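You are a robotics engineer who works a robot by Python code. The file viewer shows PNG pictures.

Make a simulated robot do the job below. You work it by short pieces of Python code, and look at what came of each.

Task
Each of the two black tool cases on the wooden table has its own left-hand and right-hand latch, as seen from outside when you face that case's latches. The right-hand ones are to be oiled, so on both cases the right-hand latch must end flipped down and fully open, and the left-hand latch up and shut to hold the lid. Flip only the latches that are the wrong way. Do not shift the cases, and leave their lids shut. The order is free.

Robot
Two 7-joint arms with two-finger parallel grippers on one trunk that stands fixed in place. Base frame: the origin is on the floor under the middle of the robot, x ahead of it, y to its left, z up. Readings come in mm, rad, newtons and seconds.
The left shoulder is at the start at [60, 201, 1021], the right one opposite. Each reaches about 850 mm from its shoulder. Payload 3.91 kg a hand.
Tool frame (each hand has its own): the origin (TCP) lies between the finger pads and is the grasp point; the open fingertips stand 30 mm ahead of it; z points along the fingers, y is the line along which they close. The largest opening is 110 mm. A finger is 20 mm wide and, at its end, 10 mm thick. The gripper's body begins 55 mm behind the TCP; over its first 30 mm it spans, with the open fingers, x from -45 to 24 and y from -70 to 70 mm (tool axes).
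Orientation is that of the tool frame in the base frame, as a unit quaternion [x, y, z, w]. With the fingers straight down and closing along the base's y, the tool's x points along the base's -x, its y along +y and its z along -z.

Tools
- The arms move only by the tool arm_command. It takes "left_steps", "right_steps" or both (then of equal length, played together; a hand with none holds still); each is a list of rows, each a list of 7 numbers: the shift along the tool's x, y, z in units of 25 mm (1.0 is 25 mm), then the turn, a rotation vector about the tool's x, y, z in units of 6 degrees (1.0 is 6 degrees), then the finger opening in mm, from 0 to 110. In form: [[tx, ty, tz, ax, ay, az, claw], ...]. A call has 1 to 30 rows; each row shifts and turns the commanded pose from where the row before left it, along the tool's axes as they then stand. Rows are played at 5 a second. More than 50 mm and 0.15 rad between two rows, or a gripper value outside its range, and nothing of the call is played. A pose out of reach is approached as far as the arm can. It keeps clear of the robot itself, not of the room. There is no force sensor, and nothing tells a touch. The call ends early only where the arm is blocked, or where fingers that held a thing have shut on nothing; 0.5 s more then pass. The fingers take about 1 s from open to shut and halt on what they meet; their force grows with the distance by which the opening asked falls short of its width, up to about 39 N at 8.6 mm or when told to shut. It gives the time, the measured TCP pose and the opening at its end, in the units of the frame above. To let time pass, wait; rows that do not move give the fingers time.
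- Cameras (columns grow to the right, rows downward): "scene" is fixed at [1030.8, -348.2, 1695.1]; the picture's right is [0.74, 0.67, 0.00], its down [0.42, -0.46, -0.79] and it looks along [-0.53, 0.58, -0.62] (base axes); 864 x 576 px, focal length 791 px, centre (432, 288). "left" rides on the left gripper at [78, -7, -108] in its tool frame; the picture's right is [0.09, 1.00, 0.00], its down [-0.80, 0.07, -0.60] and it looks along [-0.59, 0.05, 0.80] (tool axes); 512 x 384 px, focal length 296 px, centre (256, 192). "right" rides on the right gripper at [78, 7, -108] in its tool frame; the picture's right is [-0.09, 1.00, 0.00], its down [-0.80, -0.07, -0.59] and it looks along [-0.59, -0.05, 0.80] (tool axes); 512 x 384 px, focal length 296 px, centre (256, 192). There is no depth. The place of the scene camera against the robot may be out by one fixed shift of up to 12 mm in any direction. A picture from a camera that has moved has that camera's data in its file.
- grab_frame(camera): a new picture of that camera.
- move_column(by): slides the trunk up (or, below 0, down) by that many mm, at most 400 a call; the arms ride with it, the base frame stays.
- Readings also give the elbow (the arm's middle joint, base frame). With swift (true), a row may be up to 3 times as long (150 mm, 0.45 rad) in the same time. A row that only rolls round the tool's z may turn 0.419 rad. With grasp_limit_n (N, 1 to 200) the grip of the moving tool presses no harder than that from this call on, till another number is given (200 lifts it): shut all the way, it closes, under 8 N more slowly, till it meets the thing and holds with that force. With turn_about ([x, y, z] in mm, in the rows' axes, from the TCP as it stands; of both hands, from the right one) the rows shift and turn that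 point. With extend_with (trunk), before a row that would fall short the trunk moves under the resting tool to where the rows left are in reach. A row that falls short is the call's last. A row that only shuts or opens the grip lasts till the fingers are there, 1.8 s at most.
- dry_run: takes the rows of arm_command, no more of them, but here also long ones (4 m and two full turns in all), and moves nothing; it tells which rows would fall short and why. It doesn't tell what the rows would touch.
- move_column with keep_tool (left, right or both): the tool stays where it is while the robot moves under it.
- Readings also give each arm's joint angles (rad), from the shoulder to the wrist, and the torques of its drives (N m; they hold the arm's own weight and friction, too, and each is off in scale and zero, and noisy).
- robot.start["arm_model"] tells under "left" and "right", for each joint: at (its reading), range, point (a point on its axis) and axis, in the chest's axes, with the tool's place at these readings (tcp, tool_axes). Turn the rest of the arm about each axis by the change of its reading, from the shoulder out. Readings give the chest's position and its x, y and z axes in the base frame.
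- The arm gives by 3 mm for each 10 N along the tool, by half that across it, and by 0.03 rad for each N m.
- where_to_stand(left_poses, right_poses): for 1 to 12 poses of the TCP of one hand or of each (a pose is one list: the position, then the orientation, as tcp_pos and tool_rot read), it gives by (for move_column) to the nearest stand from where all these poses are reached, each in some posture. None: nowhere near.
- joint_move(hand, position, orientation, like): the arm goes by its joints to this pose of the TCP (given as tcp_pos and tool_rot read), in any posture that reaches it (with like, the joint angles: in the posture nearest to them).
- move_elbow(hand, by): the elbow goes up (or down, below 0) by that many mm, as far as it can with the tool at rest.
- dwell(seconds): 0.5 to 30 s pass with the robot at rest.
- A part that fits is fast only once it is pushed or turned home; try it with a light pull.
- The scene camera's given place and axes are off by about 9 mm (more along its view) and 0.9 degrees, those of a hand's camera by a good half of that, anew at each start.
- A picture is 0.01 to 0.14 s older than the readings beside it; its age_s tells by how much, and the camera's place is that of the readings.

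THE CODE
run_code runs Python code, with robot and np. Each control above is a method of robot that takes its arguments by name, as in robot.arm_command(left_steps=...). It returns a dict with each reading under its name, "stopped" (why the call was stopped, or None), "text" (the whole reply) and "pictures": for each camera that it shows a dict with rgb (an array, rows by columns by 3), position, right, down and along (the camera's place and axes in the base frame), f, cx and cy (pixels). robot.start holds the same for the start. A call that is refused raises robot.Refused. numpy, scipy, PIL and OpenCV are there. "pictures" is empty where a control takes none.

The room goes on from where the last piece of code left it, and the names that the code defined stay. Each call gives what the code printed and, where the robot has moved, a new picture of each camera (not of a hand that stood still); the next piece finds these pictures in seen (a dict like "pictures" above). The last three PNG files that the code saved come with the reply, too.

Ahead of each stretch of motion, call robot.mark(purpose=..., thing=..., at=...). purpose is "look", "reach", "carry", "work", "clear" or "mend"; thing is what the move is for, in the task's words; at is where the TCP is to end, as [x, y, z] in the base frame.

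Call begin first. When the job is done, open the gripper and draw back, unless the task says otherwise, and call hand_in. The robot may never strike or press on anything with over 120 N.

Request:
begin()

```text
The code runs in /workdir/runs/start0.
time: 0.0
left_tcp_pos: [324.4, 409.5, 1113.2]
left_tool_rot: [0.001, 1.0, -0.002, -0.001]
left_opening: 110.2
left_joint angles: [0.328, -0.096, -0.009, 1.621, -0.332, 1.501, -0.332]
left_joint torques: [-1.53, -5.81, 1.73, -5.42, -0.05, -0.02, -0.04]
left_elbow: [28.8, 306.4, 1340.0]
right_tcp_pos: [377.0, 18.4, 1135.2]
right_tool_rot: [-0.002, 1.0, 0.0, 0.0]
right_opening: 110.1
right_joint angles: [-0.991, 0.454, -0.305, 1.395, -0.133, 1.541, 0.719]
right_joint torques: [-2.42, -9.09, 0.21, -6.46, -0.04, -0.03, -0.08]
right_elbow: [139.2, -184.6, 1348.9]
trunk travel left (down, up): [-465.0, 125.0]
chest position: [1.0, 0.9, 1021.8]
chest axes: [[1.0, 0.0004, -0.0011], [-0.0004, 1.0, -0.0009], [0.0011, 0.0009, 1.0]]
at 0 s; pictures: scene, right, left
```

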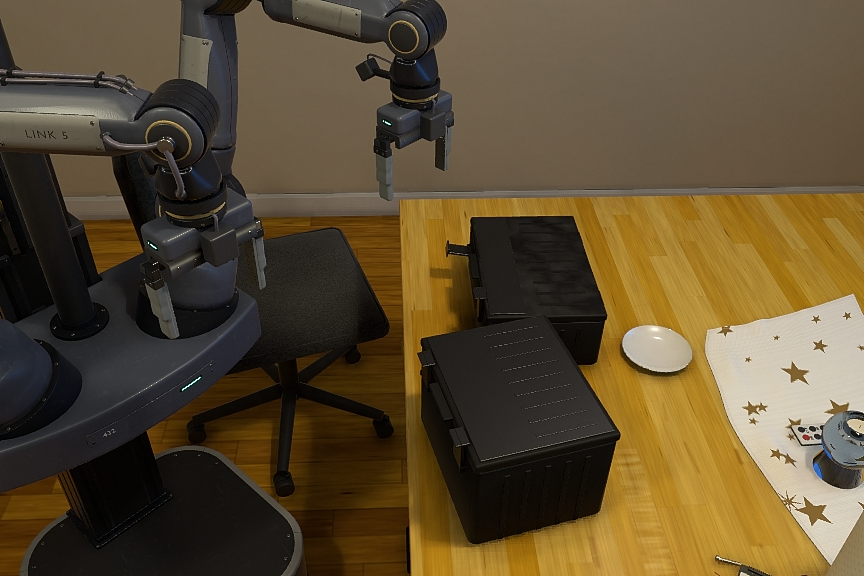

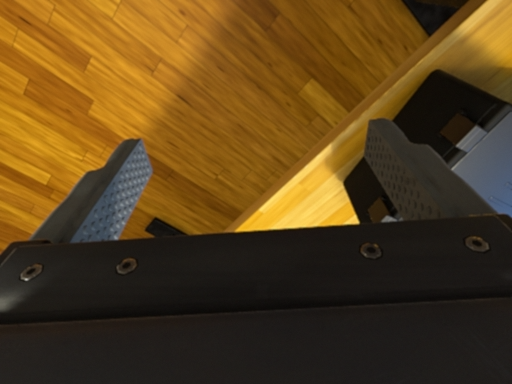

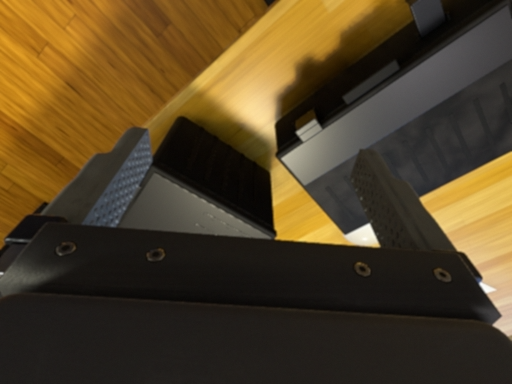

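```python
from PIL import Image
import cv2, json
S=robot.start
print(S.keys())
for k,p in S['pictures'].items():
    print(k,{a:(np.round(b,4).tolist() if a!='rgb' else b.shape) for a,b in p.items()})
print(S['arm_model'])
def crop(p,box,scale,name,gamma=1.0):
    im=p['rgb'] if isinstance(p,dict) else p
    x0,y0,x1,y1=box
    c=im[y0:y1,x0:x1].astype(float)/255
    c=(c**gamma*255).astype(np.uint8)
    c=cv2.resize(c,None,fx=scale,fy=scale,interpolation=cv2.INTER_CUBIC)
    Image.fromarray(c).save(name)
crop(S['pictures']['scene'],(400,300,640,560),4,'a.png',0.55)
crop(S['pictures']['scene'],(420,200,630,380),5,'b.png',0.55)
crop(S['pictures']['left'],(240,0,512,260),4,'c.png',0.6)
```

```text
dict_keys(['stopped', 'text', 'time', 'left_tcp_pos', 'left_tool_rot', 'left_opening', 'left_joint angles', 'left_joint torques', 'left_elbow', 'right_tcp_pos', 'right_tool_rot', 'right_opening', 'right_joint angles', 'right_joint torques', 'right_elbow', 'trunk travel left (down, up)', 'chest position', 'chest axes', 'pictures', 'arm_model'])
scene {'position': [1030.8, -348.2, 1695.1], 'right': [0.7381, 0.6747, 0.0], 'down': [0.4165, -0.4557, -0.7867], 'along': [-0.5308, 0.5806, -0.6174], 'f': 791.3, 'cx': 432.0, 'cy': 288.0, 'age_s': 0.091, 'rgb': (576, 864, 3)}
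right {'position': [299.4, 24.4, 1241.4], 'right': [0.0854, 0.9963, 0.0008], 'down': [0.8018, -0.0692, 0.5936], 'along': [0.5914, -0.05, -0.8048], 'f': 296.4, 'cx': 256.0, 'cy': 192.0, 'age_s': 0.082, 'rgb': (384, 512, 3)}
left {'position': [246.1, 402.7, 1220.4], 'right': [-0.0885, 0.996, -0.0019], 'down': [0.8021, 0.0724, 0.5929], 'along': [0.5907, 0.051, -0.8053], 'f': 296.4, 'cx': 256.0, 'cy': 192.0, 'age_s': 0.088, 'rgb': (384, 512, 3)}
{'left': {'at': [0.3276, -0.09652, -0.0089, 1.62176, -0.33126, 1.50046, -0.33196], 'range': [[-2.25147, 2.25147], [-1.46608, 2.05949], [-2.56563, 2.56563], [0.03491, 2.6529], [-2.86234, 2.86234], [-2.00713, 2.00713], [-3.00197, 3.00197]], 'point': [[59.0, 145.4, -150.8], [58.9, 200.5, 0.5], [49.5, 232.0, 96.4], [27.7, 305.7, 320.2], [121.8, 338.2, 313.3], [321.9, 407.2, 298.7], [322.0, 407.3, 228.6]], 'axis': [[-0.001, 0.342, 0.9397], [-0.3214, 0.8897, -0.3242], [0.0923, -0.3113, -0.9458], [-0.3297, 0.8867, -0.324], [-0.943, -0.3255, 0.069], [-0.3262, 0.9453, 0.0005], [-0.0011, -0.0009, 1.0]], 'slides': [False, False, False, False, False, False, False], 'tcp': [322.1, 407.4, 93.6], 'tool_axes': [[-1.0, -0.0004, -0.0011], [-0.0004, 1.0, 0.0009], [0.0011, 0.0009, -1.0]]}, 'right': {'at': [-0.99205, 0.45326, -0.30526, 1.39399, -0.13334, 1.54165, 0.71908], 'range': [[-2.25147, 2.25147], [-1.46608, 2.05949], [-2.56563, 2.56563], [0.03491, 2.6529], [-2.86234, 2.86234], [-2.00713, 2.00713], [-3.00197, 3.00197]], 'point': [[59.0, -147.0, -151.0], [58.9, -202.3, 0.1], [83.0, -198.8, 98.5], [139.4, -190.5, 328.1], [214.5, -124.6, 325.4], [373.9, 15.2, 319.6], [374.0, 15.3, 249.6]], 'axis': [[0.001, 0.3438, -0.9391], [-0.8374, 0.5136, 0.1871], [0.2384, 0.0352, 0.9705], [-0.6509, 0.7475, 0.1328], [0.7515, 0.6592, -0.0273], [-0.6594, 0.7518, 0.0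], [0.0014, 0.0012, -1.0]], 'slides': [False, False, False, False, False, False, False], 'tcp': [374.2, 15.5, 114.6], 'tool_axes': [[-1.0, -0.001, -0.0014], [-0.001, 1.0, 0.0012], [0.0014, 0.0012, -1.0]]}}
at 0 s; pictures: a.png, b.png, c.png
```

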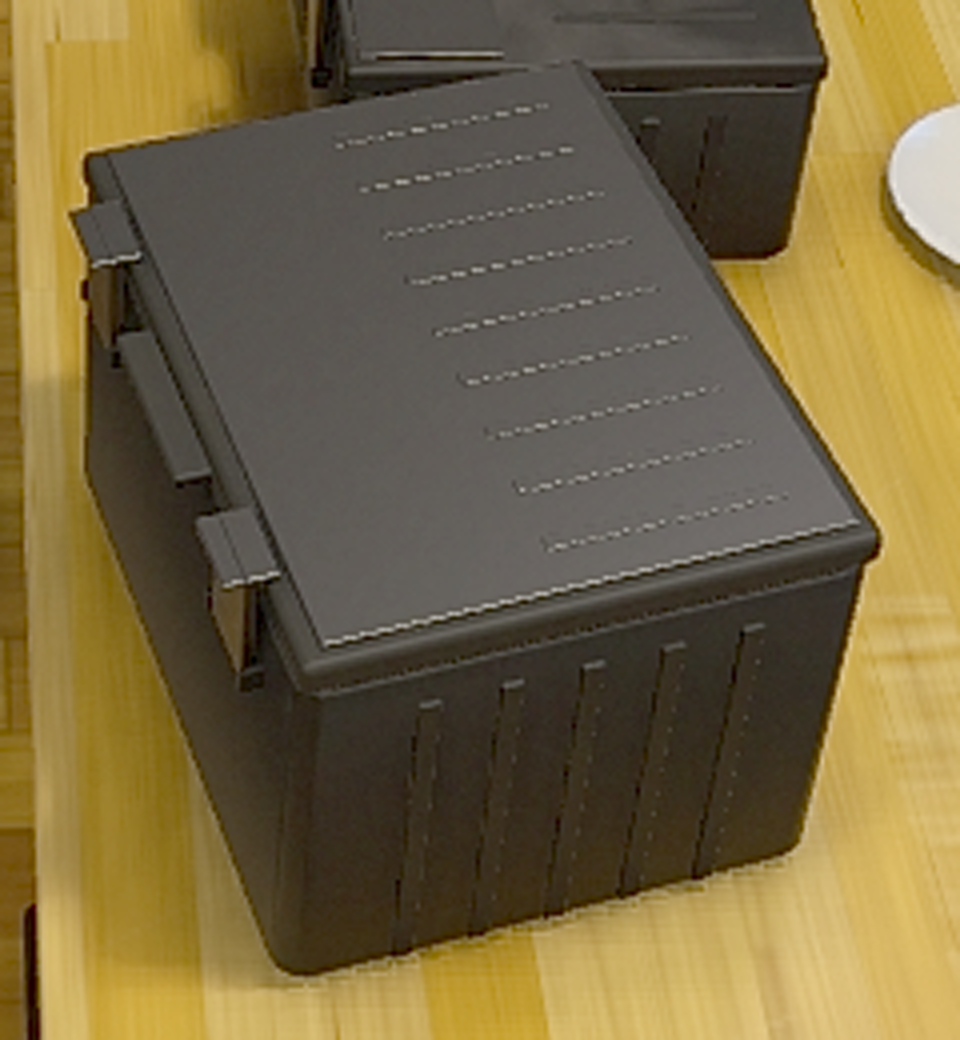

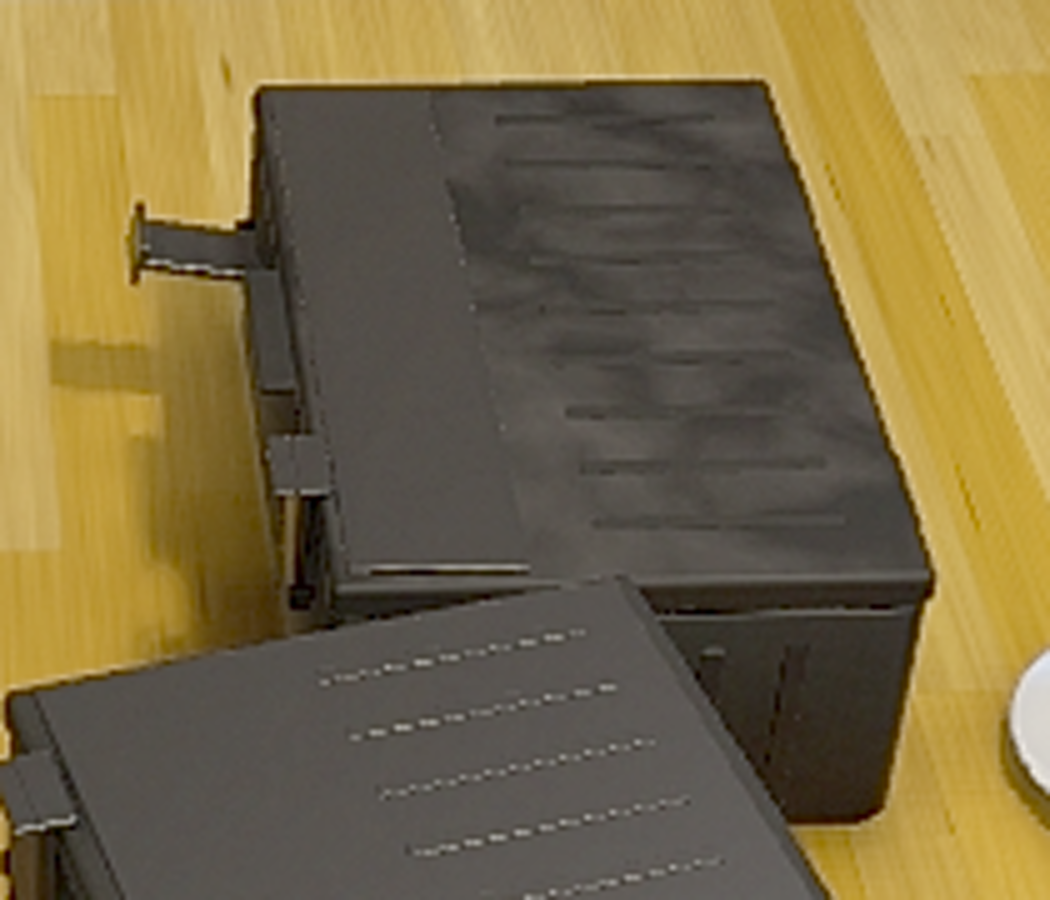

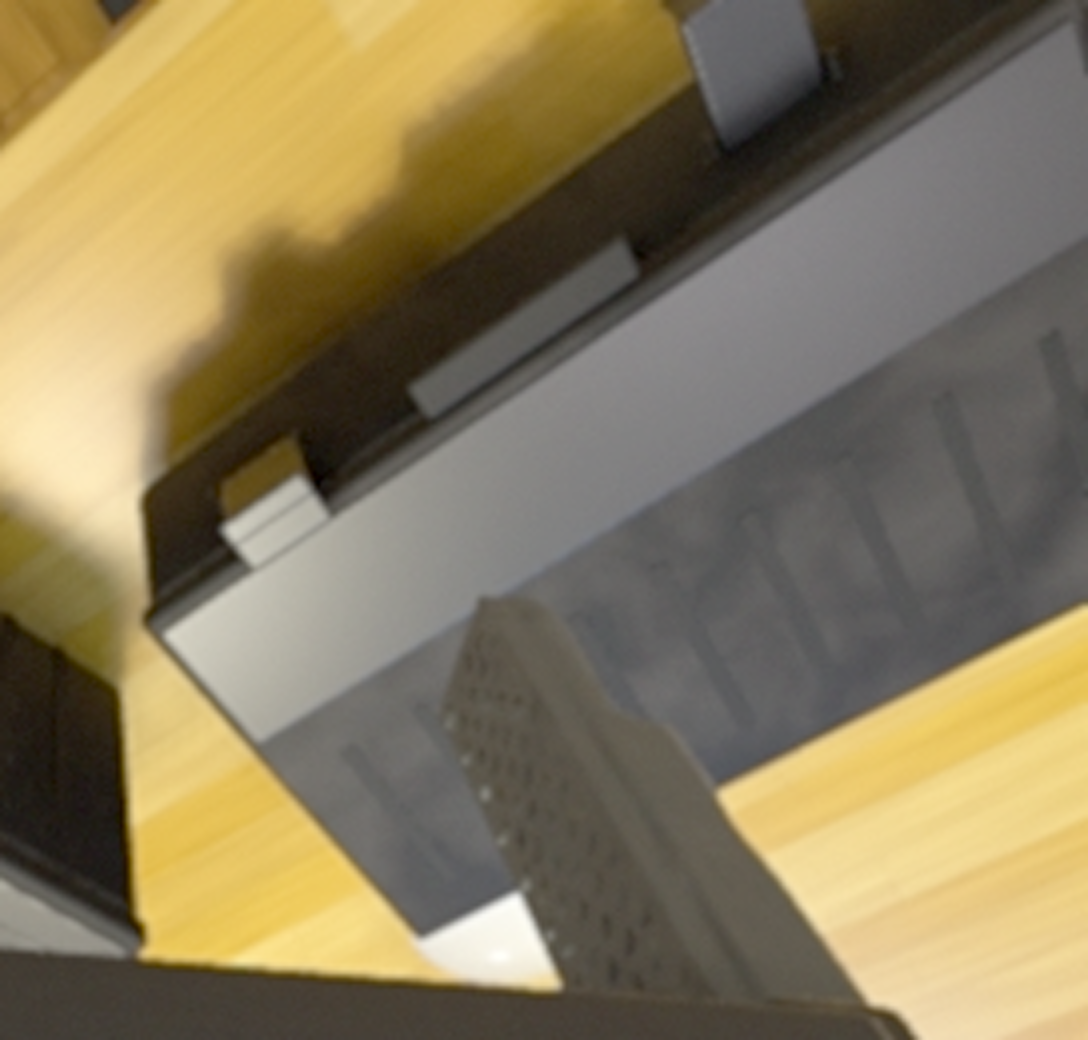

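```python
P0=S['pictures']
def cropg(p,box,scale,name,gamma=0.55,step=10):
    im=p['rgb'] if isinstance(p,dict) else p
    x0,y0,x1,y1=box
    c=im[y0:y1,x0:x1].astype(float)/255
    c=(c**gamma*255).astype(np.uint8)
    c=np.ascontiguousarray(cv2.resize(c,None,fx=scale,fy=scale,interpolation=cv2.INTER_CUBIC))
    for x in range((x0//step+1)*step,x1,step):
        X=int((x-x0+0.5)*scale); cv2.line(c,(X,0),(X,8),(255,0,0),1); cv2.putText(c,str(x),(X-12,20),0,0.4,(255,0,0),1)
    for y in range((y0//step+1)*step,y1,step):
        Y=int((y-y0+0.5)*scale); cv2.line(c,(0,Y),(8,Y),(255,0,0),1); cv2.putText(c,str(y),(10,Y+4),0,0.4,(255,0,0),1)
    if name: Image.fromarray(c).save(name)
    return c
cropg(P0['scene'],(405,325,495,485),7,'a.png')
cropg(P0['scene'],(435,205,515,335),8,'b.png')
cropg(P0['right'],(330,55,512,235),6,'c.png')
```

```text
at 0 s; pictures: a.png, b.png, c.png
```

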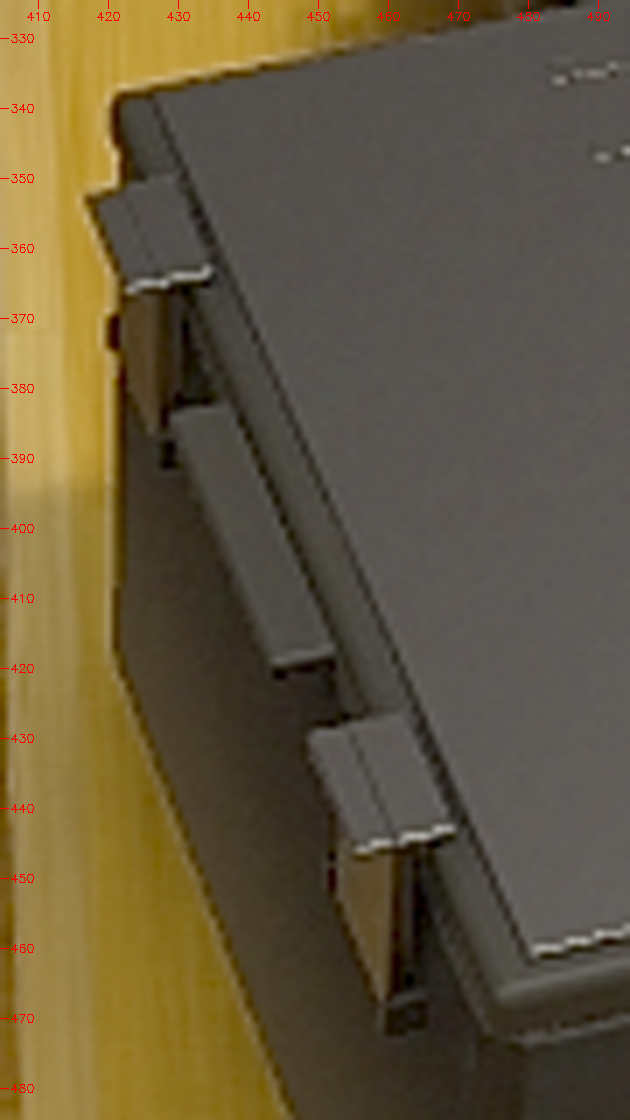

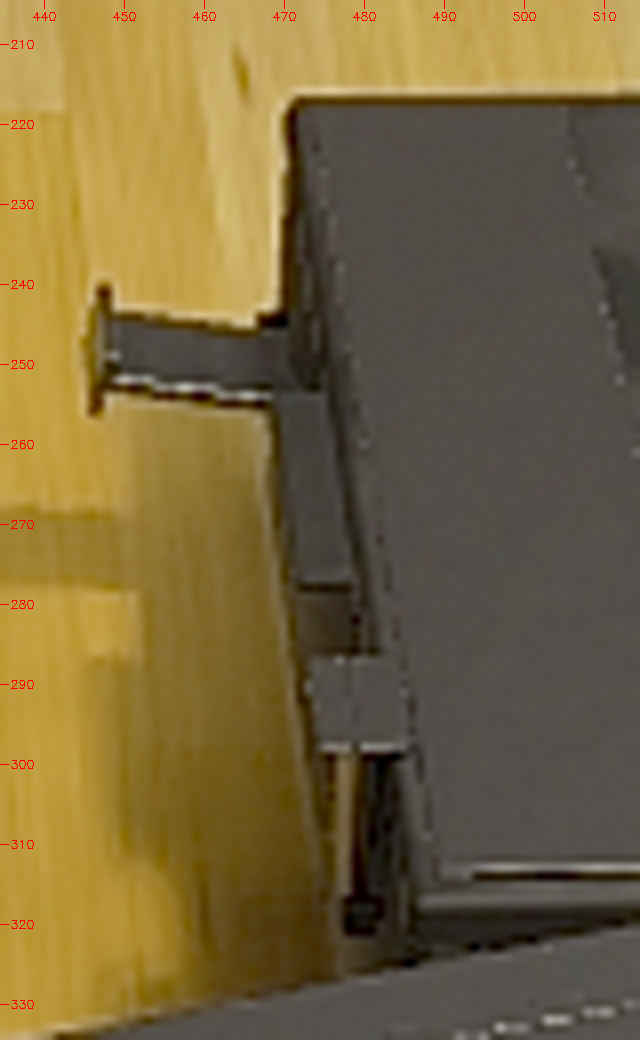

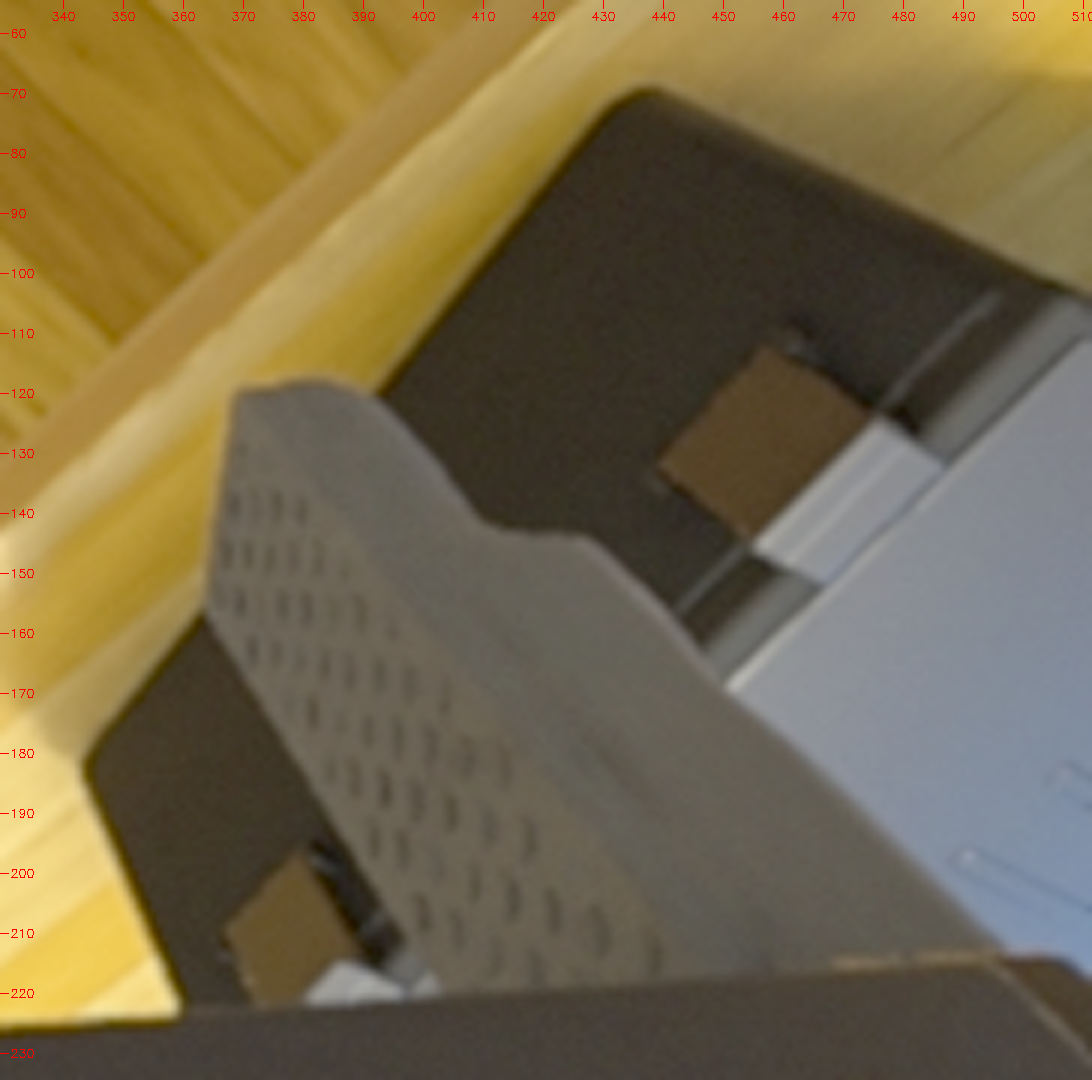

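```python
def ray(p,uv):
    d=np.array(p['along'])+np.array(p['right'])*(uv[0]-p['cx'])/p['f']+np.array(p['down'])*(uv[1]-p['cy'])/p['f']
    return np.array(p['position'],float),d/np.linalg.norm(d)
def tri(obs):
    A=np.zeros((3,3));b=np.zeros(3)
    for p,uv in obs:
        o,d=ray(p,uv);M=np.eye(3)-np.outer(d,d);A+=M;b+=M@o
    X=np.linalg.solve(A,b)
    e=[np.linalg.norm(np.cross(X-ray(p,uv)[0],ray(p,uv)[1])) for p,uv in obs]
    return X,np.round(e,1)
def onz(p,uv,z):
    o,d=ray(p,uv);return o+d*(z-o[2])/d[2]
def proj(p,X):
    v=np.array(X,float)-np.array(p['position']);z=v@np.array(p['along'])
    return np.stack([p['cx']+p['f']*(v@np.array(p['right']))/z,p['cy']+p['f']*(v@np.array(p['down']))/z],-1)
np.set_printoptions(precision=1,suppress=True)
cropg(P0['left'],(265,90,345,175),11,'a.png')
cropg(P0['left'],(380,0,512,90),8,'b.png')
cropg(P0['left'],(130,100,290,250),6,'c.png')
sc,L,R=P0['scene'],P0['left'],P0['right']
print('A left latch head outer far',tri([(sc,(417,353)),(R,(476,124))]))
print('A left latch head outer near',tri([(sc,(422.5,366)),(R,(455,145.5))]))
print('A left latch head inner near',tri([(sc,(435,363)),(R,(467,151.5))]))
print('A left latch head inner far',tri([(sc,(429,350)),(R,(487,131.5))]))
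print('A bottom far',tri([(sc,(421,417)),(R,(434,69))]))
print('A bottom near',tri([(sc,(470,543)),(R,(343,182))]))
print('A right head outer far',tri([(sc,(448.5,429.5)),(R,(386,214.5))]))
```

```text
A left latch head outer far (array([454.8, 253.8, 928.2]), array([4.4, 4.4]))
A left latch head outer near (array([479.7, 238.4, 929.3]), array([4.1, 4.1]))
A left latch head inner near (array([488.7, 254.4, 929.8]), array([4.3, 4.3]))
A left latch head inner far (array([464.4, 268.3, 930. ]), array([4.2, 4.2]))
A bottom far (array([438.7, 279.6, 764. ]), array([6.1, 6.1]))
A bottom near (array([642.1, 161.2, 757.4]), array([6.8, 6.8]))
A right head outer far (array([582.8, 177.6, 926.5]), array([4.6, 4.6]))
at 0 s; pictures: a.png, b.png, c.png
```

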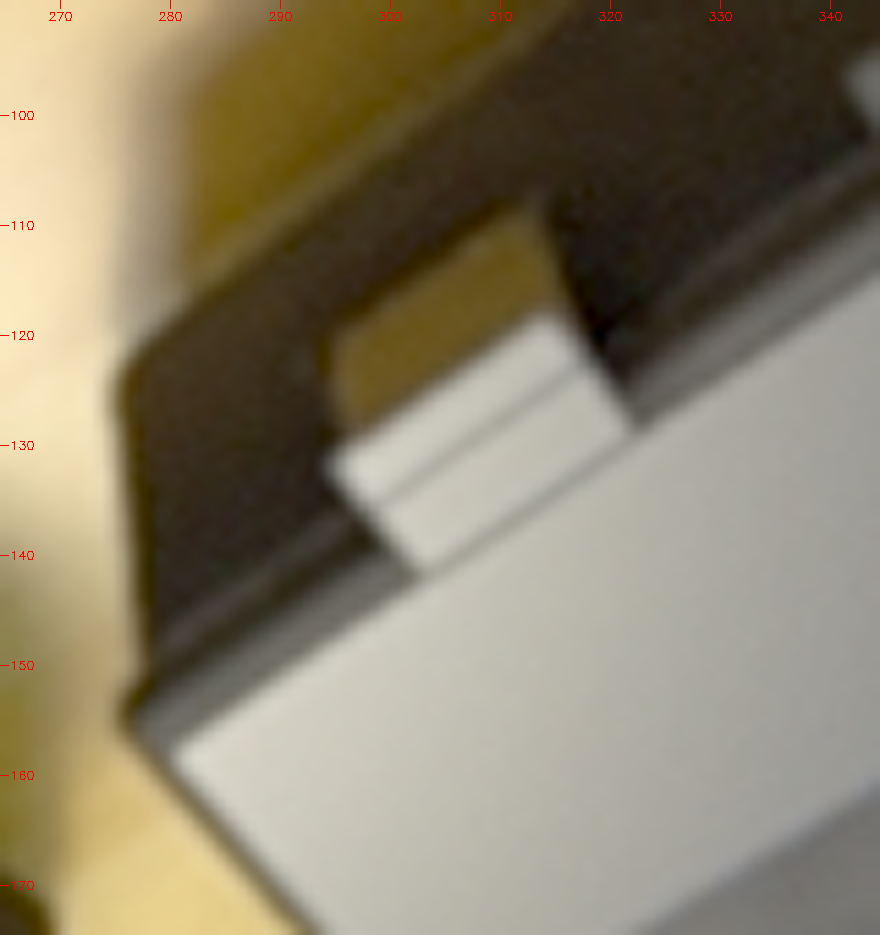

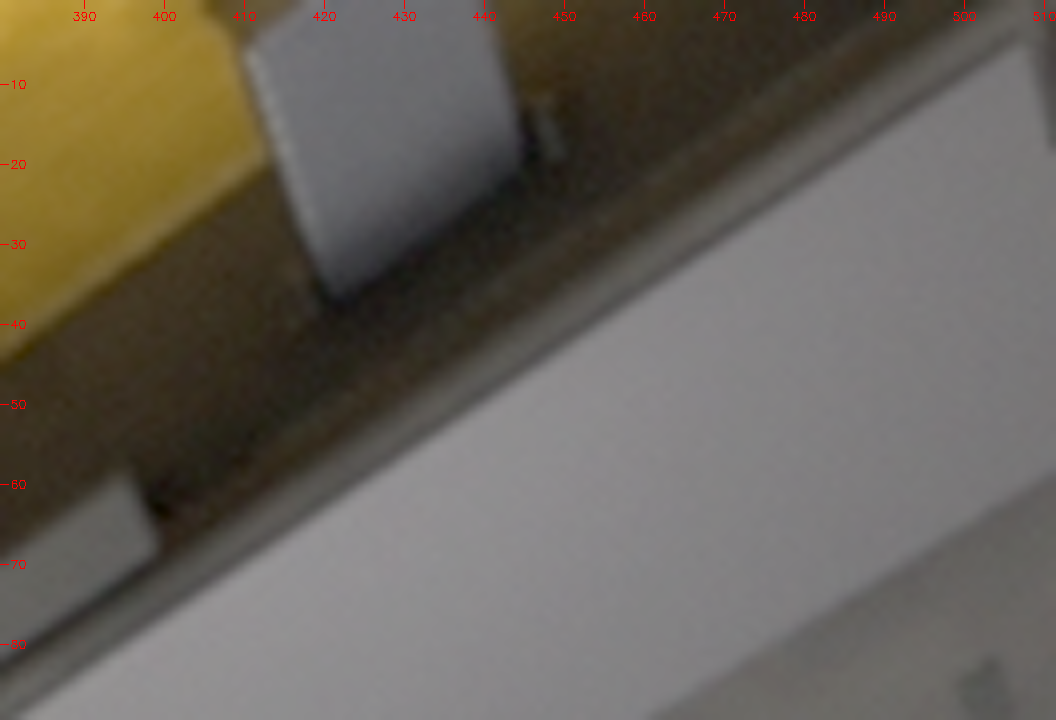

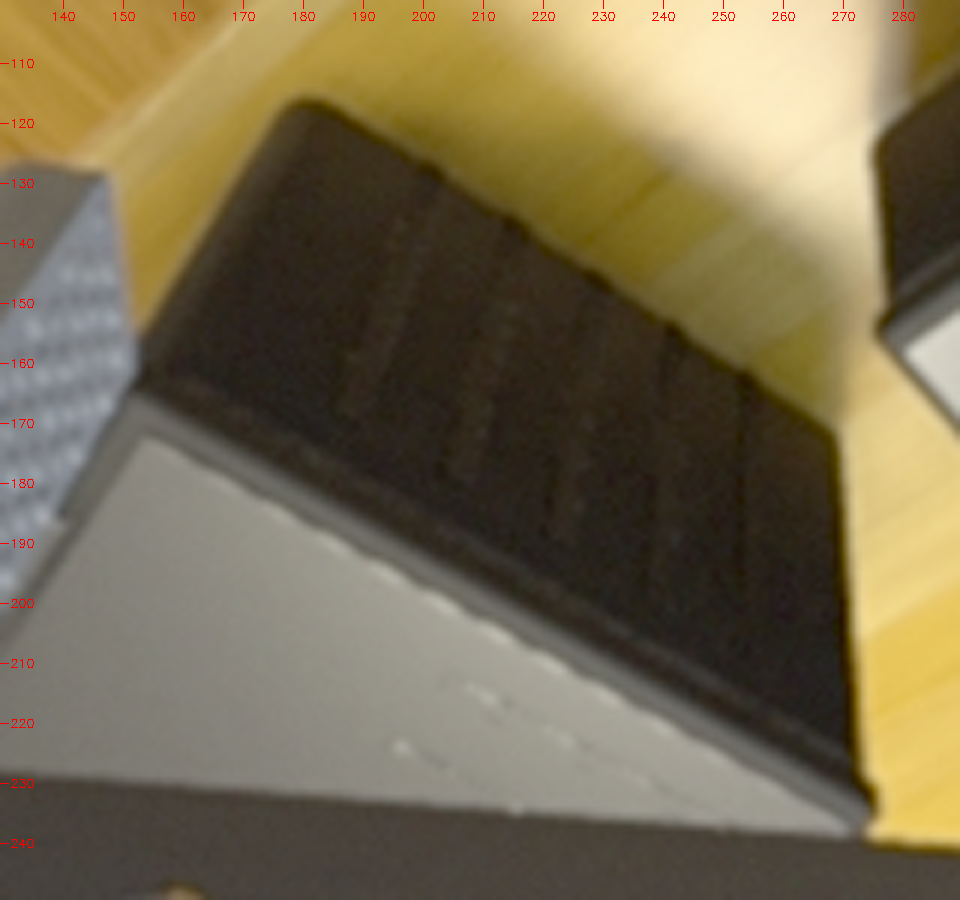

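```python
print('B right head outer far',tri([(sc,(472.5,286.5)),(L,(314.5,118))]))
print('B right head outer near',tri([(sc,(474,298)),(L,(294,131.5))]))
print('B right head inner near',tri([(sc,(485.5,298)),(L,(303,142))]))
print('B right head inner far',tri([(sc,(484,286.5)),(L,(322.5,128.5))]))
print('B right plate foot near',tri([(sc,(479,318)),(L,(294.5,120.5))]))
print('B lid top near front',tri([(sc,(489.5,314)),(L,(280,158))]))
print('B lid top far front',tri([(sc,(475,217.5)),(L,(507,5))]))
print('B left plate foot near',tri([(sc,(473,254.5)),(L,(421,37))]))
print('B left plate top near',tri([(sc,(448,252.3)),(L,(410,6))]))
print('A lid top far front',tri([(sc,(427,338)),(L,(153.5,172)),(R,(510,110.5))]))
print('A lid top far front LR',tri([(L,(153.5,172)),(R,(510,110.5))]))
print('A bottom far LR',tri([(L,(179,116)),(R,(436,69))]))
print('A lid top far back',tri([(sc,(541,316)),(L,(271,238.5))]))
print('A left plate foot near',tri([(sc,(427,387.5)),(R,(439,132))]))
print('A right plate foot near',tri([(sc,(460,468.5)),(R,(366.5,209))]))
for uv in [(427,338),(480,460.5),(614,430),(541,316)]: print(onz(sc,uv,930))
for uv in [(475,217.5),(489.5,314),(604,314),(572,217)]: print(onz(sc,uv,865))
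for uv in [(401,200),(411,575),(864,193)]: print(onz(sc,uv,755))
```

```text
B right head outer far (array([375.9, 479.1, 876.5]), array([7.3, 7.3]))
B right head outer near (array([396.5, 458. , 874.9]), array([6.9, 6.9]))
B right head inner near (array([409.9, 471.7, 874.5]), array([7.1, 7.1]))
B right head inner far (array([389.1, 492.4, 875.8]), array([6.7, 6.7]))
B right plate foot near (array([401.7, 465.4, 828.9]), array([5.5, 5.5]))
B lid top near front (array([438.3, 446.7, 870.8]), array([6.4, 6.4]))
B lid top far front (array([246.3, 637.7, 882.7]), array([6.7, 6.7]))
B left plate foot near (array([284.3, 589.5, 840. ]), array([6.6, 6.6]))
B left plate top near (array([254. , 558.6, 847.9]), array([10., 10.]))
A lid top far front (array([443.7, 293. , 922.5]), array([7.1, 5.1, 2.5]))
A lid top far front LR (array([446.7, 297. , 921.1]), array([0.3, 0.3]))
A bottom far LR (array([442.8, 293.3, 757.8]), array([0.5, 0.5]))
A lid top far back (array([536.3, 444.5, 924.6]), array([6., 6.]))
A left plate foot near (array([483.6, 243. , 885.4]), array([3.7, 3.7]))
A right plate foot near (array([611.2, 168.9, 879.8]), array([4.2, 4.2]))
[446.9 279.8 930. ]
[647.5 158.2 930. ]
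[742.  311.4 930. ]
[539.4 431.3 930. ]
[230.3 649.6 865. ]
[432.7 445.  865. ]
[570.5 571.  865. ]
[366.5 776.5 865. ]
[-44.3 724.8 755. ]
[614.9  65.7 755. ]
[ 711.1 1456.   755. ]
at 0 s; pictures: none, as the robot has not moved
```

```python
from scipy.spatial.transform import Rotation as Rot, Slerp
Z=np.array([0,0,1.])
def frame(yawdeg):
    a=np.radians(yawdeg); n=np.array([np.cos(a),np.sin(a),0]); u=np.array([np.sin(a),-np.cos(a),0]); return n,u
def toolR(yawdeg,tilt):
    n,u=frame(yawdeg);t=np.radians(tilt)
    z=np.sin(t)*n-np.cos(t)*Z;y=-u;x=np.cross(y,z)
    return Rot.from_matrix(np.stack([x,y,z],1))
def pose(r,h): return np.array(r[h+'_tcp_pos'],float),Rot.from_quat(r[h+'_tool_rot'])
def rows_from(p0,R0,way):
    rows=[]
    for p,Rr,g in way:
        t=R0.inv().apply(p-p0)/25; a=np.degrees((R0.inv()*Rr).as_rotvec())/6
        rows.append([float(v) for v in (*t,*a,g)]); p0,R0=p,Rr
    return rows
def line(p0,R0,g0,p1,R1,g1,n,ease=True):
    sl=Slerp([0,1],Rot.concatenate([R0,R1]));out=[]
    for i in range(1,n+1):
        s=i/n
        if ease: s=0.5*s+0.5*(3*s*s-2*s**3)
        s=min(s,1.0)
        out.append((p0+(p1-p0)*s,sl(s),g0+(g1-g0)*s))
    return out
last=S
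pl,Rl=pose(S,'left');pr,Rr=pose(S,'right')
for tilt in (0,15,25):
    w=[(np.array([235,555,930.]),toolR(45,tilt),50),(np.array([243,568,860.]),toolR(45,tilt),50),(np.array([270,595,895.]),toolR(45,tilt),50),(np.array([385,465,890.]),toolR(45,tilt),50),(np.array([355,435,850.]),toolR(45,tilt),50)]
    print(tilt,robot.dry_run(left_steps=rows_from(pl,Rl,w))['text'])
    w=[(np.array([570,130,1010.]),toolR(59,tilt),50),(np.array([595,170,940.]),toolR(59,tilt),50),(np.array([575,135,900.]),toolR(59,tilt),50)]
    print(tilt,robot.dry_run(right_steps=rows_from(pr,Rr,w))['text'])
ims=[]
for h in ('left','right'):
    p,Rt=pose(S,h);c=P0[h]
    print(h,Rt.inv().apply(np.array(c['position'])-p),[np.round(Rt.inv().apply(c[k]),4).tolist() for k in ('right','down','along')])
    for y in(-55,55):
        print([proj(c,p+Rt.apply([x,y,30])) for x in (10,-10)])
    ims.append(np.hstack([cropg(c,(100,110,170,200),7,None),cropg(c,(340,110,410,200),7,None)]))
Image.fromarray(np.vstack(ims)).save('a.png')
cropg(sc,(350,60,470,210),6,'b.png');cropg(sc,(125,190,285,350),6,'c.png')
```

```text
0 every row is in reach
0 right hand would fall short: row 2 (row 2: joint 4 at its end (1 is at the shoulder); short by 22.0 mm and 0.0 rad; another posture of the arm reaches the last pose; with extend_with the robot looks for a place from which the rows are in reach)
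15 every row is in reach
15 every row is in reach
25 every row is in reach
25 every row is in reach
left [  78.5   -7.4 -107. ] [[0.0905, 0.9958, -0.0019], [-0.8008, 0.0716, -0.5948], [-0.5922, 0.0554, 0.8039]]
[array([148.2, 131.8]), array([152.8, 166. ])]
[array([363. , 149.4]), array([352.2, 181. ])]
right [  77.6    6.3 -106.2] [[-0.0894, 0.996, -0.0008], [-0.8015, -0.0724, -0.5936], [-0.5912, -0.0524, 0.8048]]
[array([149. , 148.8]), array([159.9, 180.8])]
[array([365.7, 131.1]), array([360.9, 165.5])]
at 0 s; pictures: scene, a.png, b.png, c.png
```

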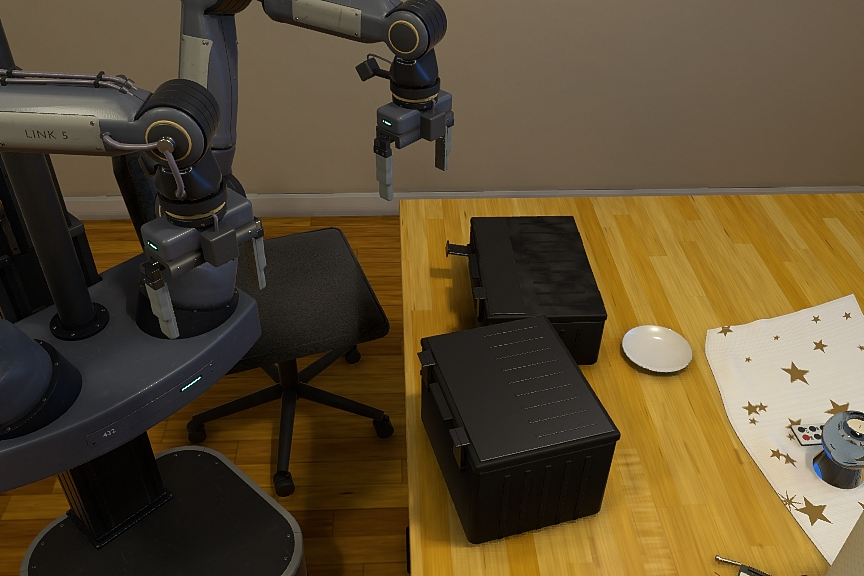

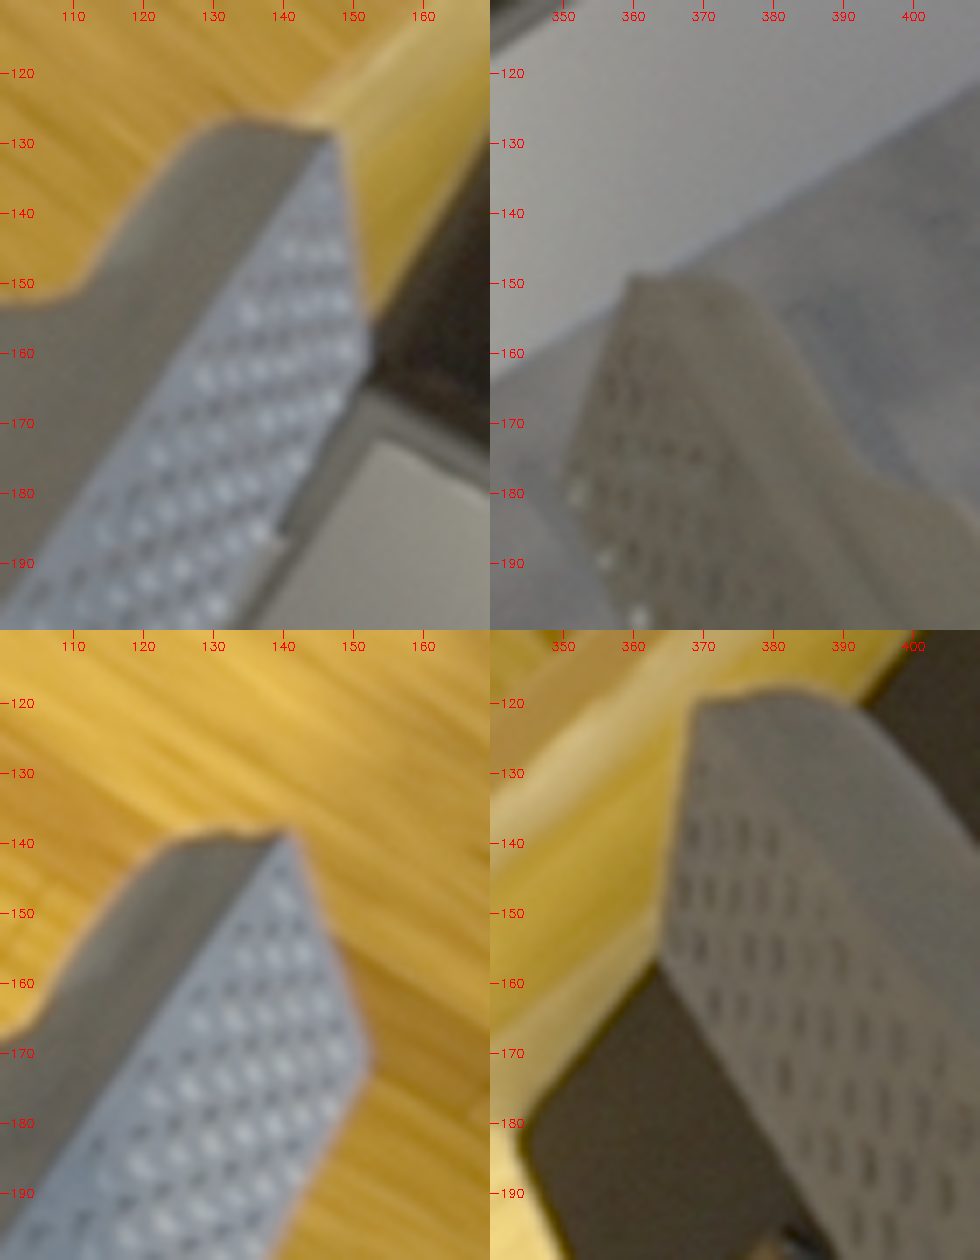

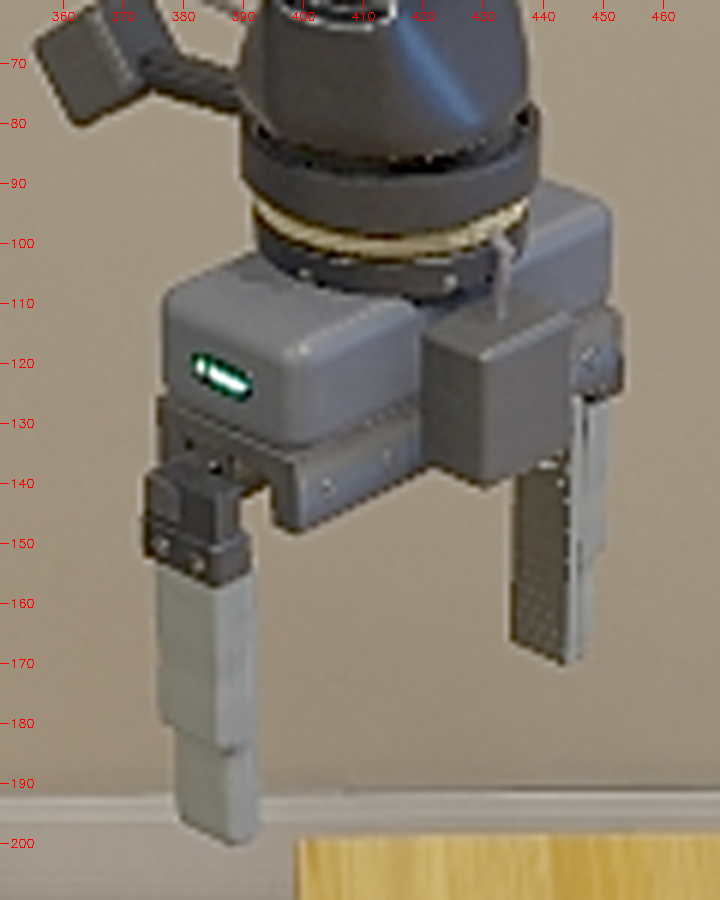

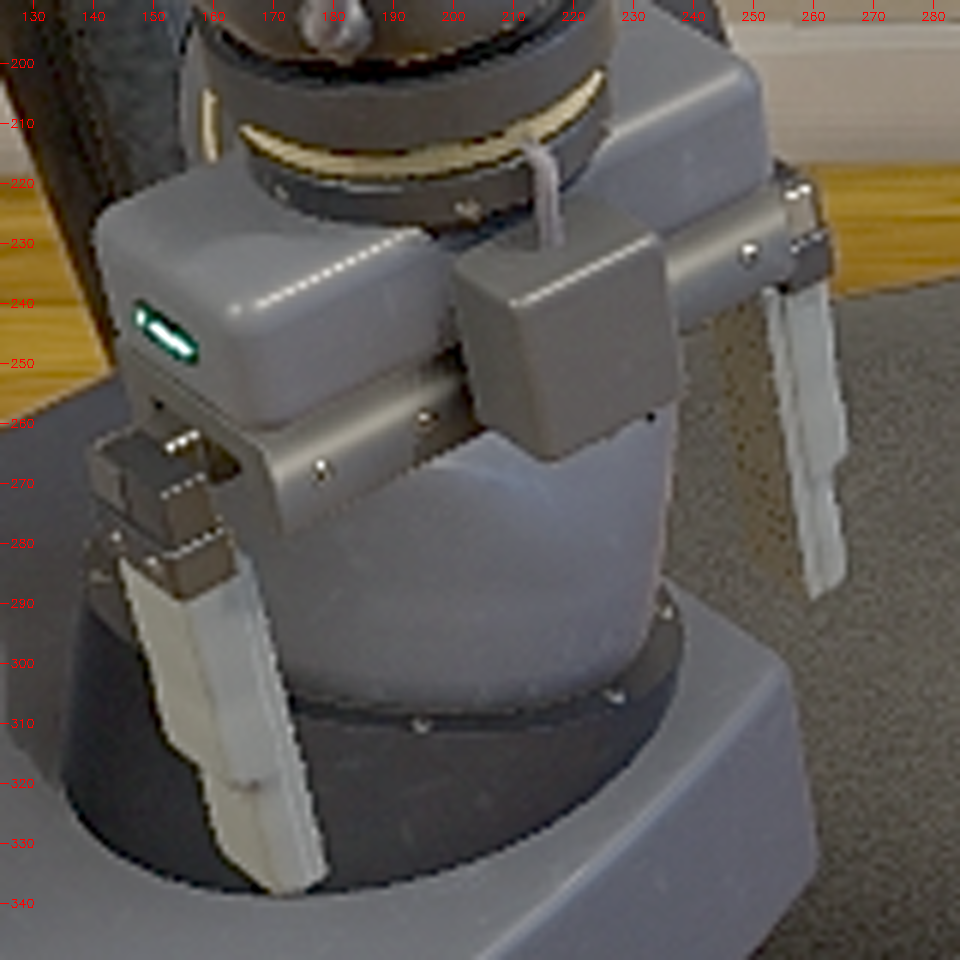

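```python
from scipy.optimize import least_squares
def corr(p,c):
    B=np.stack([p['right'],p['down'],p['along']],1)
    B2=B@Rot.from_rotvec(c[3:]).as_matrix()
    q=dict(p);q['position']=np.array(p['position'])+B@c[:3];q['right'],q['down'],q['along']=B2.T
    q['cx']=p['cx']-0.5;q['cy']=p['cy']-0.5
    return q
views={'s0':('scene',sc),'l0':('left',L),'r0':('right',R)}
known=[('l0',pl+Rl.apply([10,-55,30]),(147.5,128)),('l0',pl+Rl.apply([-10,-55,30]),(152.8,161)),('l0',pl+Rl.apply([10,55,30]),(359.5,148.3)),('l0',pl+Rl.apply([-10,55,30]),(349.5,179)),
('r0',pr+Rr.apply([10,-55,30]),(141,137.7)),('r0',pr+Rr.apply([-10,-55,30]),(153,171)),('r0',pr+Rr.apply([10,55,30]),(368.3,119.3)),('r0',pr+Rr.apply([-10,55,30]),(363.5,156)),
('s0',pl+Rl.apply([10,55,30]),(434.5,166)),('s0',pl+Rl.apply([-10,55,30]),(443.5,170.2)),('s0',pl+Rl.apply([-10,-55,30]),(392.5,198.5)),
('s0',pr+Rr.apply([-10,55,30]),(259.5,289.5)),('s0',pr+Rr.apply([-10,-55,30]),(179,335.3))]
free={'ALof':[('s0',(417,353)),('r0',(476,124))],'ALon':[('s0',(422.5,366)),('r0',(455,145.5))],'ALin':[('s0',(435,363)),('r0',(467,151.5))],'ALif':[('s0',(429,350)),('r0',(487,131.5)),('l0',(140,186.5))],
'ARof':[('s0',(448.5,429.5)),('r0',(386,214.5))],'Alid_ff':[('s0',(427,338)),('l0',(153.5,172)),('r0',(510,110.5))],'Alid_fb':[('s0',(541,316)),('l0',(271,238.5))],
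'ALfoot':[('s0',(427,387.5)),('r0',(439,132))],'ARfoot':[('s0',(460,468.5)),('r0',(366.5,209))],
'BRof':[('s0',(472.5,286.5)),('l0',(314.5,118))],'BRon':[('s0',(474,298)),('l0',(294,131.5))],'BRin':[('s0',(485.5,298)),('l0',(303,142))],'BRif':[('s0',(484,286.5)),('l0',(322.5,128.5))],
'BRfoot':[('s0',(478.5,318)),('l0',(294.5,120.5))],'Blid_nf':[('s0',(489.5,314)),('l0',(280,158))],'Blid_ff':[('s0',(475,217.5)),('l0',(507,5))],'BLfoot':[('s0',(473,254.5)),('l0',(421,37))]}
cams=['scene','left','right']
def BA():
    names=list(free)
    x0=np.concatenate([np.zeros(18)]+[tri([(views[v][1],uv) for v,uv in free[k]])[0] for k in names])
    def res(x):
        C={c:x[6*i:6*i+6]*np.array([1,1,1,.001,.001,.001]) for i,c in enumerate(cams)}
        V={v:corr(p,C[c]) for v,(c,p) in views.items()}
        r=[x[:3]/9,x[3:6]/10,x[6:9]/3.5,x[9:12]/6,x[12:15]/3.5,x[15:18]/6]
        for v,X,uv in known: r.append((proj(V[v],X)-uv)/1.0)
        for i,k in enumerate(names):
            for v,uv in free[k]: r.append((proj(V[v],x[18+3*i:21+3*i])-uv)/0.7)
        return np.concatenate(r)
    s=least_squares(res,x0,loss='soft_l1')
    C={c:s.x[6*i:6*i+6]*np.array([1,1,1,.001,.001,.001]) for i,c in enumerate(cams)}
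    print(s.x[:18].reshape(3,6),'rms',np.sqrt(np.mean(s.fun[18:]**2)),np.abs(s.fun[18:]).max())
    return C,{k:s.x[18+3*i:21+3*i] for i,k in enumerate(names)}
C,PT=BA()
for k,v in PT.items():print(k,v)
```

```text
[[ 11.8  -1.    3.7  -1.5   3.7  -2.5]
 [  0.9   1.3  -1.7  -1.5   0.  -11.3]
 [  0.5   4.2   6.9  -0.1   4.3  -3.3]] rms 0.43675047567372083 1.3492040402903456
ALof [465.2 264.2 921.4]
ALon [490.5 248.1 923.1]
ALin [499.5 264.4 923.6]
ALif [474.5 278.8 922.9]
ARof [594.1 185.8 922.5]
Alid_ff [452.4 297.2 920.2]
Alid_fb [547.4 451.9 921.4]
ALfoot [494.3 252.6 879. ]
ARfoot [622.4 177.  876.1]
BRof [384.1 487.7 870. ]
BRon [405.1 465.8 869.4]
BRin [418.8 480.  868.7]
BRif [397.4 501.3 869.1]
BRfoot [409.6 472.5 823.6]
Blid_nf [447.6 454.2 866.1]
Blid_ff [247.7 656.6 866.7]
BLfoot [288.7 602.6 828. ]
at 0 s; pictures: none, as the robot has not moved
```

```python
Rt=toolR(44.65,25)
tgt=np.array([246.5,582,834])-105*Rt.apply([0,0,1])
print(tgt)
rows=rows_from(pl,Rl,line(pl,Rl,110,tgt,Rt,56,11))
print(robot.dry_run(left_steps=rows)['text'])
robot.mark(purpose='reach',thing='left-hand latch of the far tool case',at=[240,575,854])
last=robot.arm_command(left_steps=rows);print(last['text'])
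cmdL=(tgt,Rt,56)
```

```text
[214.9 550.8 929.2]
every row is in reach
time: 3.5
left_tcp_pos: [215.3, 550.1, 930.9]
left_tool_rot: [-0.373, 0.902, 0.082, 0.201]
left_opening: 56.1
left_joint angles: [0.56, -0.075, -0.607, 2.133, 0.042, 0.346, -0.492]
left_joint torques: [-0.41, -5.58, 0.55, -4.05, 0.04, -0.45, -0.09]
left_elbow: [38.4, 304.3, 1342.3]
right_tcp_pos: [376.8, 18.5, 1135.1]
right_tool_rot: [-0.002, 1.0, -0.001, -0.001]
right_opening: 110.1
right_joint angles: [-0.991, 0.454, -0.305, 1.393, -0.133, 1.543, 0.719]
right_joint torques: [-2.55, -9.44, 0.12, -6.54, -0.08, -0.03, -0.09]
right_elbow: [139.2, -184.6, 1348.9]
left joints allow a turn about the tool's z of: [3.665, -3.665]
trunk travel left (down, up): [-465.0, 125.0]
chest position: [0.8, 1.0, 1021.8]
chest axes: [[1.0, 0.0, -0.0009], [0.0, 1.0, -0.001], [0.0009, 0.001, 1.0]]
at 4 s; pictures: scene, left
```

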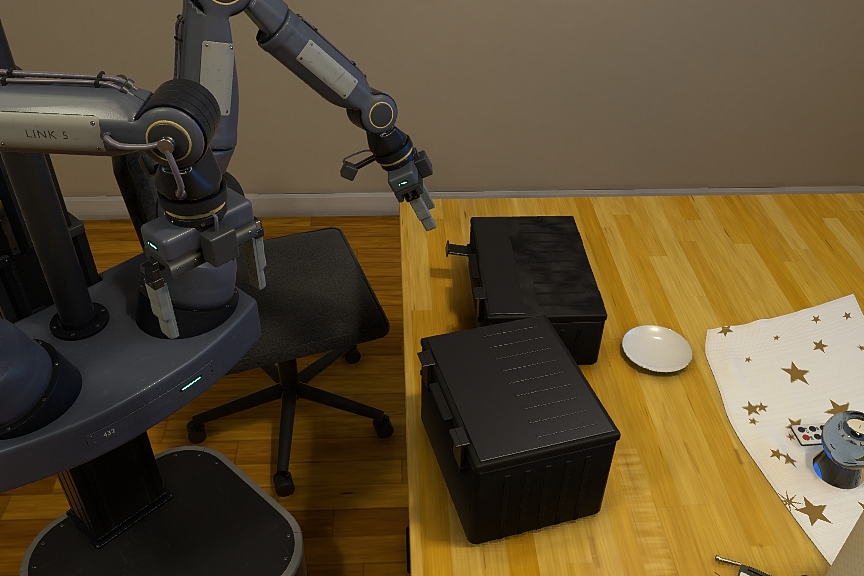

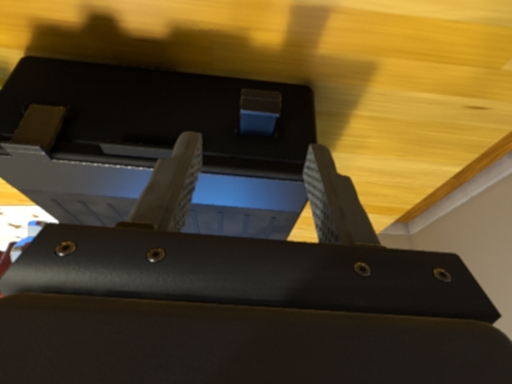

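```python
def avg(cam,n=6):
    ps=[robot.grab_frame(camera=cam)['pictures'][cam] for i in range(n)]
    q=dict(ps[0]);q['rgb']=np.mean([p['rgb'] for p in ps],0);return q
L1=avg('left');S1=avg('scene');r1=last
print({k:v for k,v in L1.items() if k!='rgb'})
cropg(L1,(222,75,302,150),13,'a.png',0.45)
cropg(L1,(0,90,85,170),12,'b.png',0.45)
cropg(S1,(410,195,500,330),8,'c.png',0.5)
```

```text
{'position': array([137.5, 462.4, 995.5]), 'right': array([-0.8,  0.6, -0. ]), 'down': array([0.3, 0.4, 0.9]), 'along': array([ 0.6,  0.7, -0.5]), 'f': 296.4, 'cx': 256.0, 'cy': 192.0, 'age_s': 0.099}
at 4 s; pictures: a.png, b.png, c.png
```

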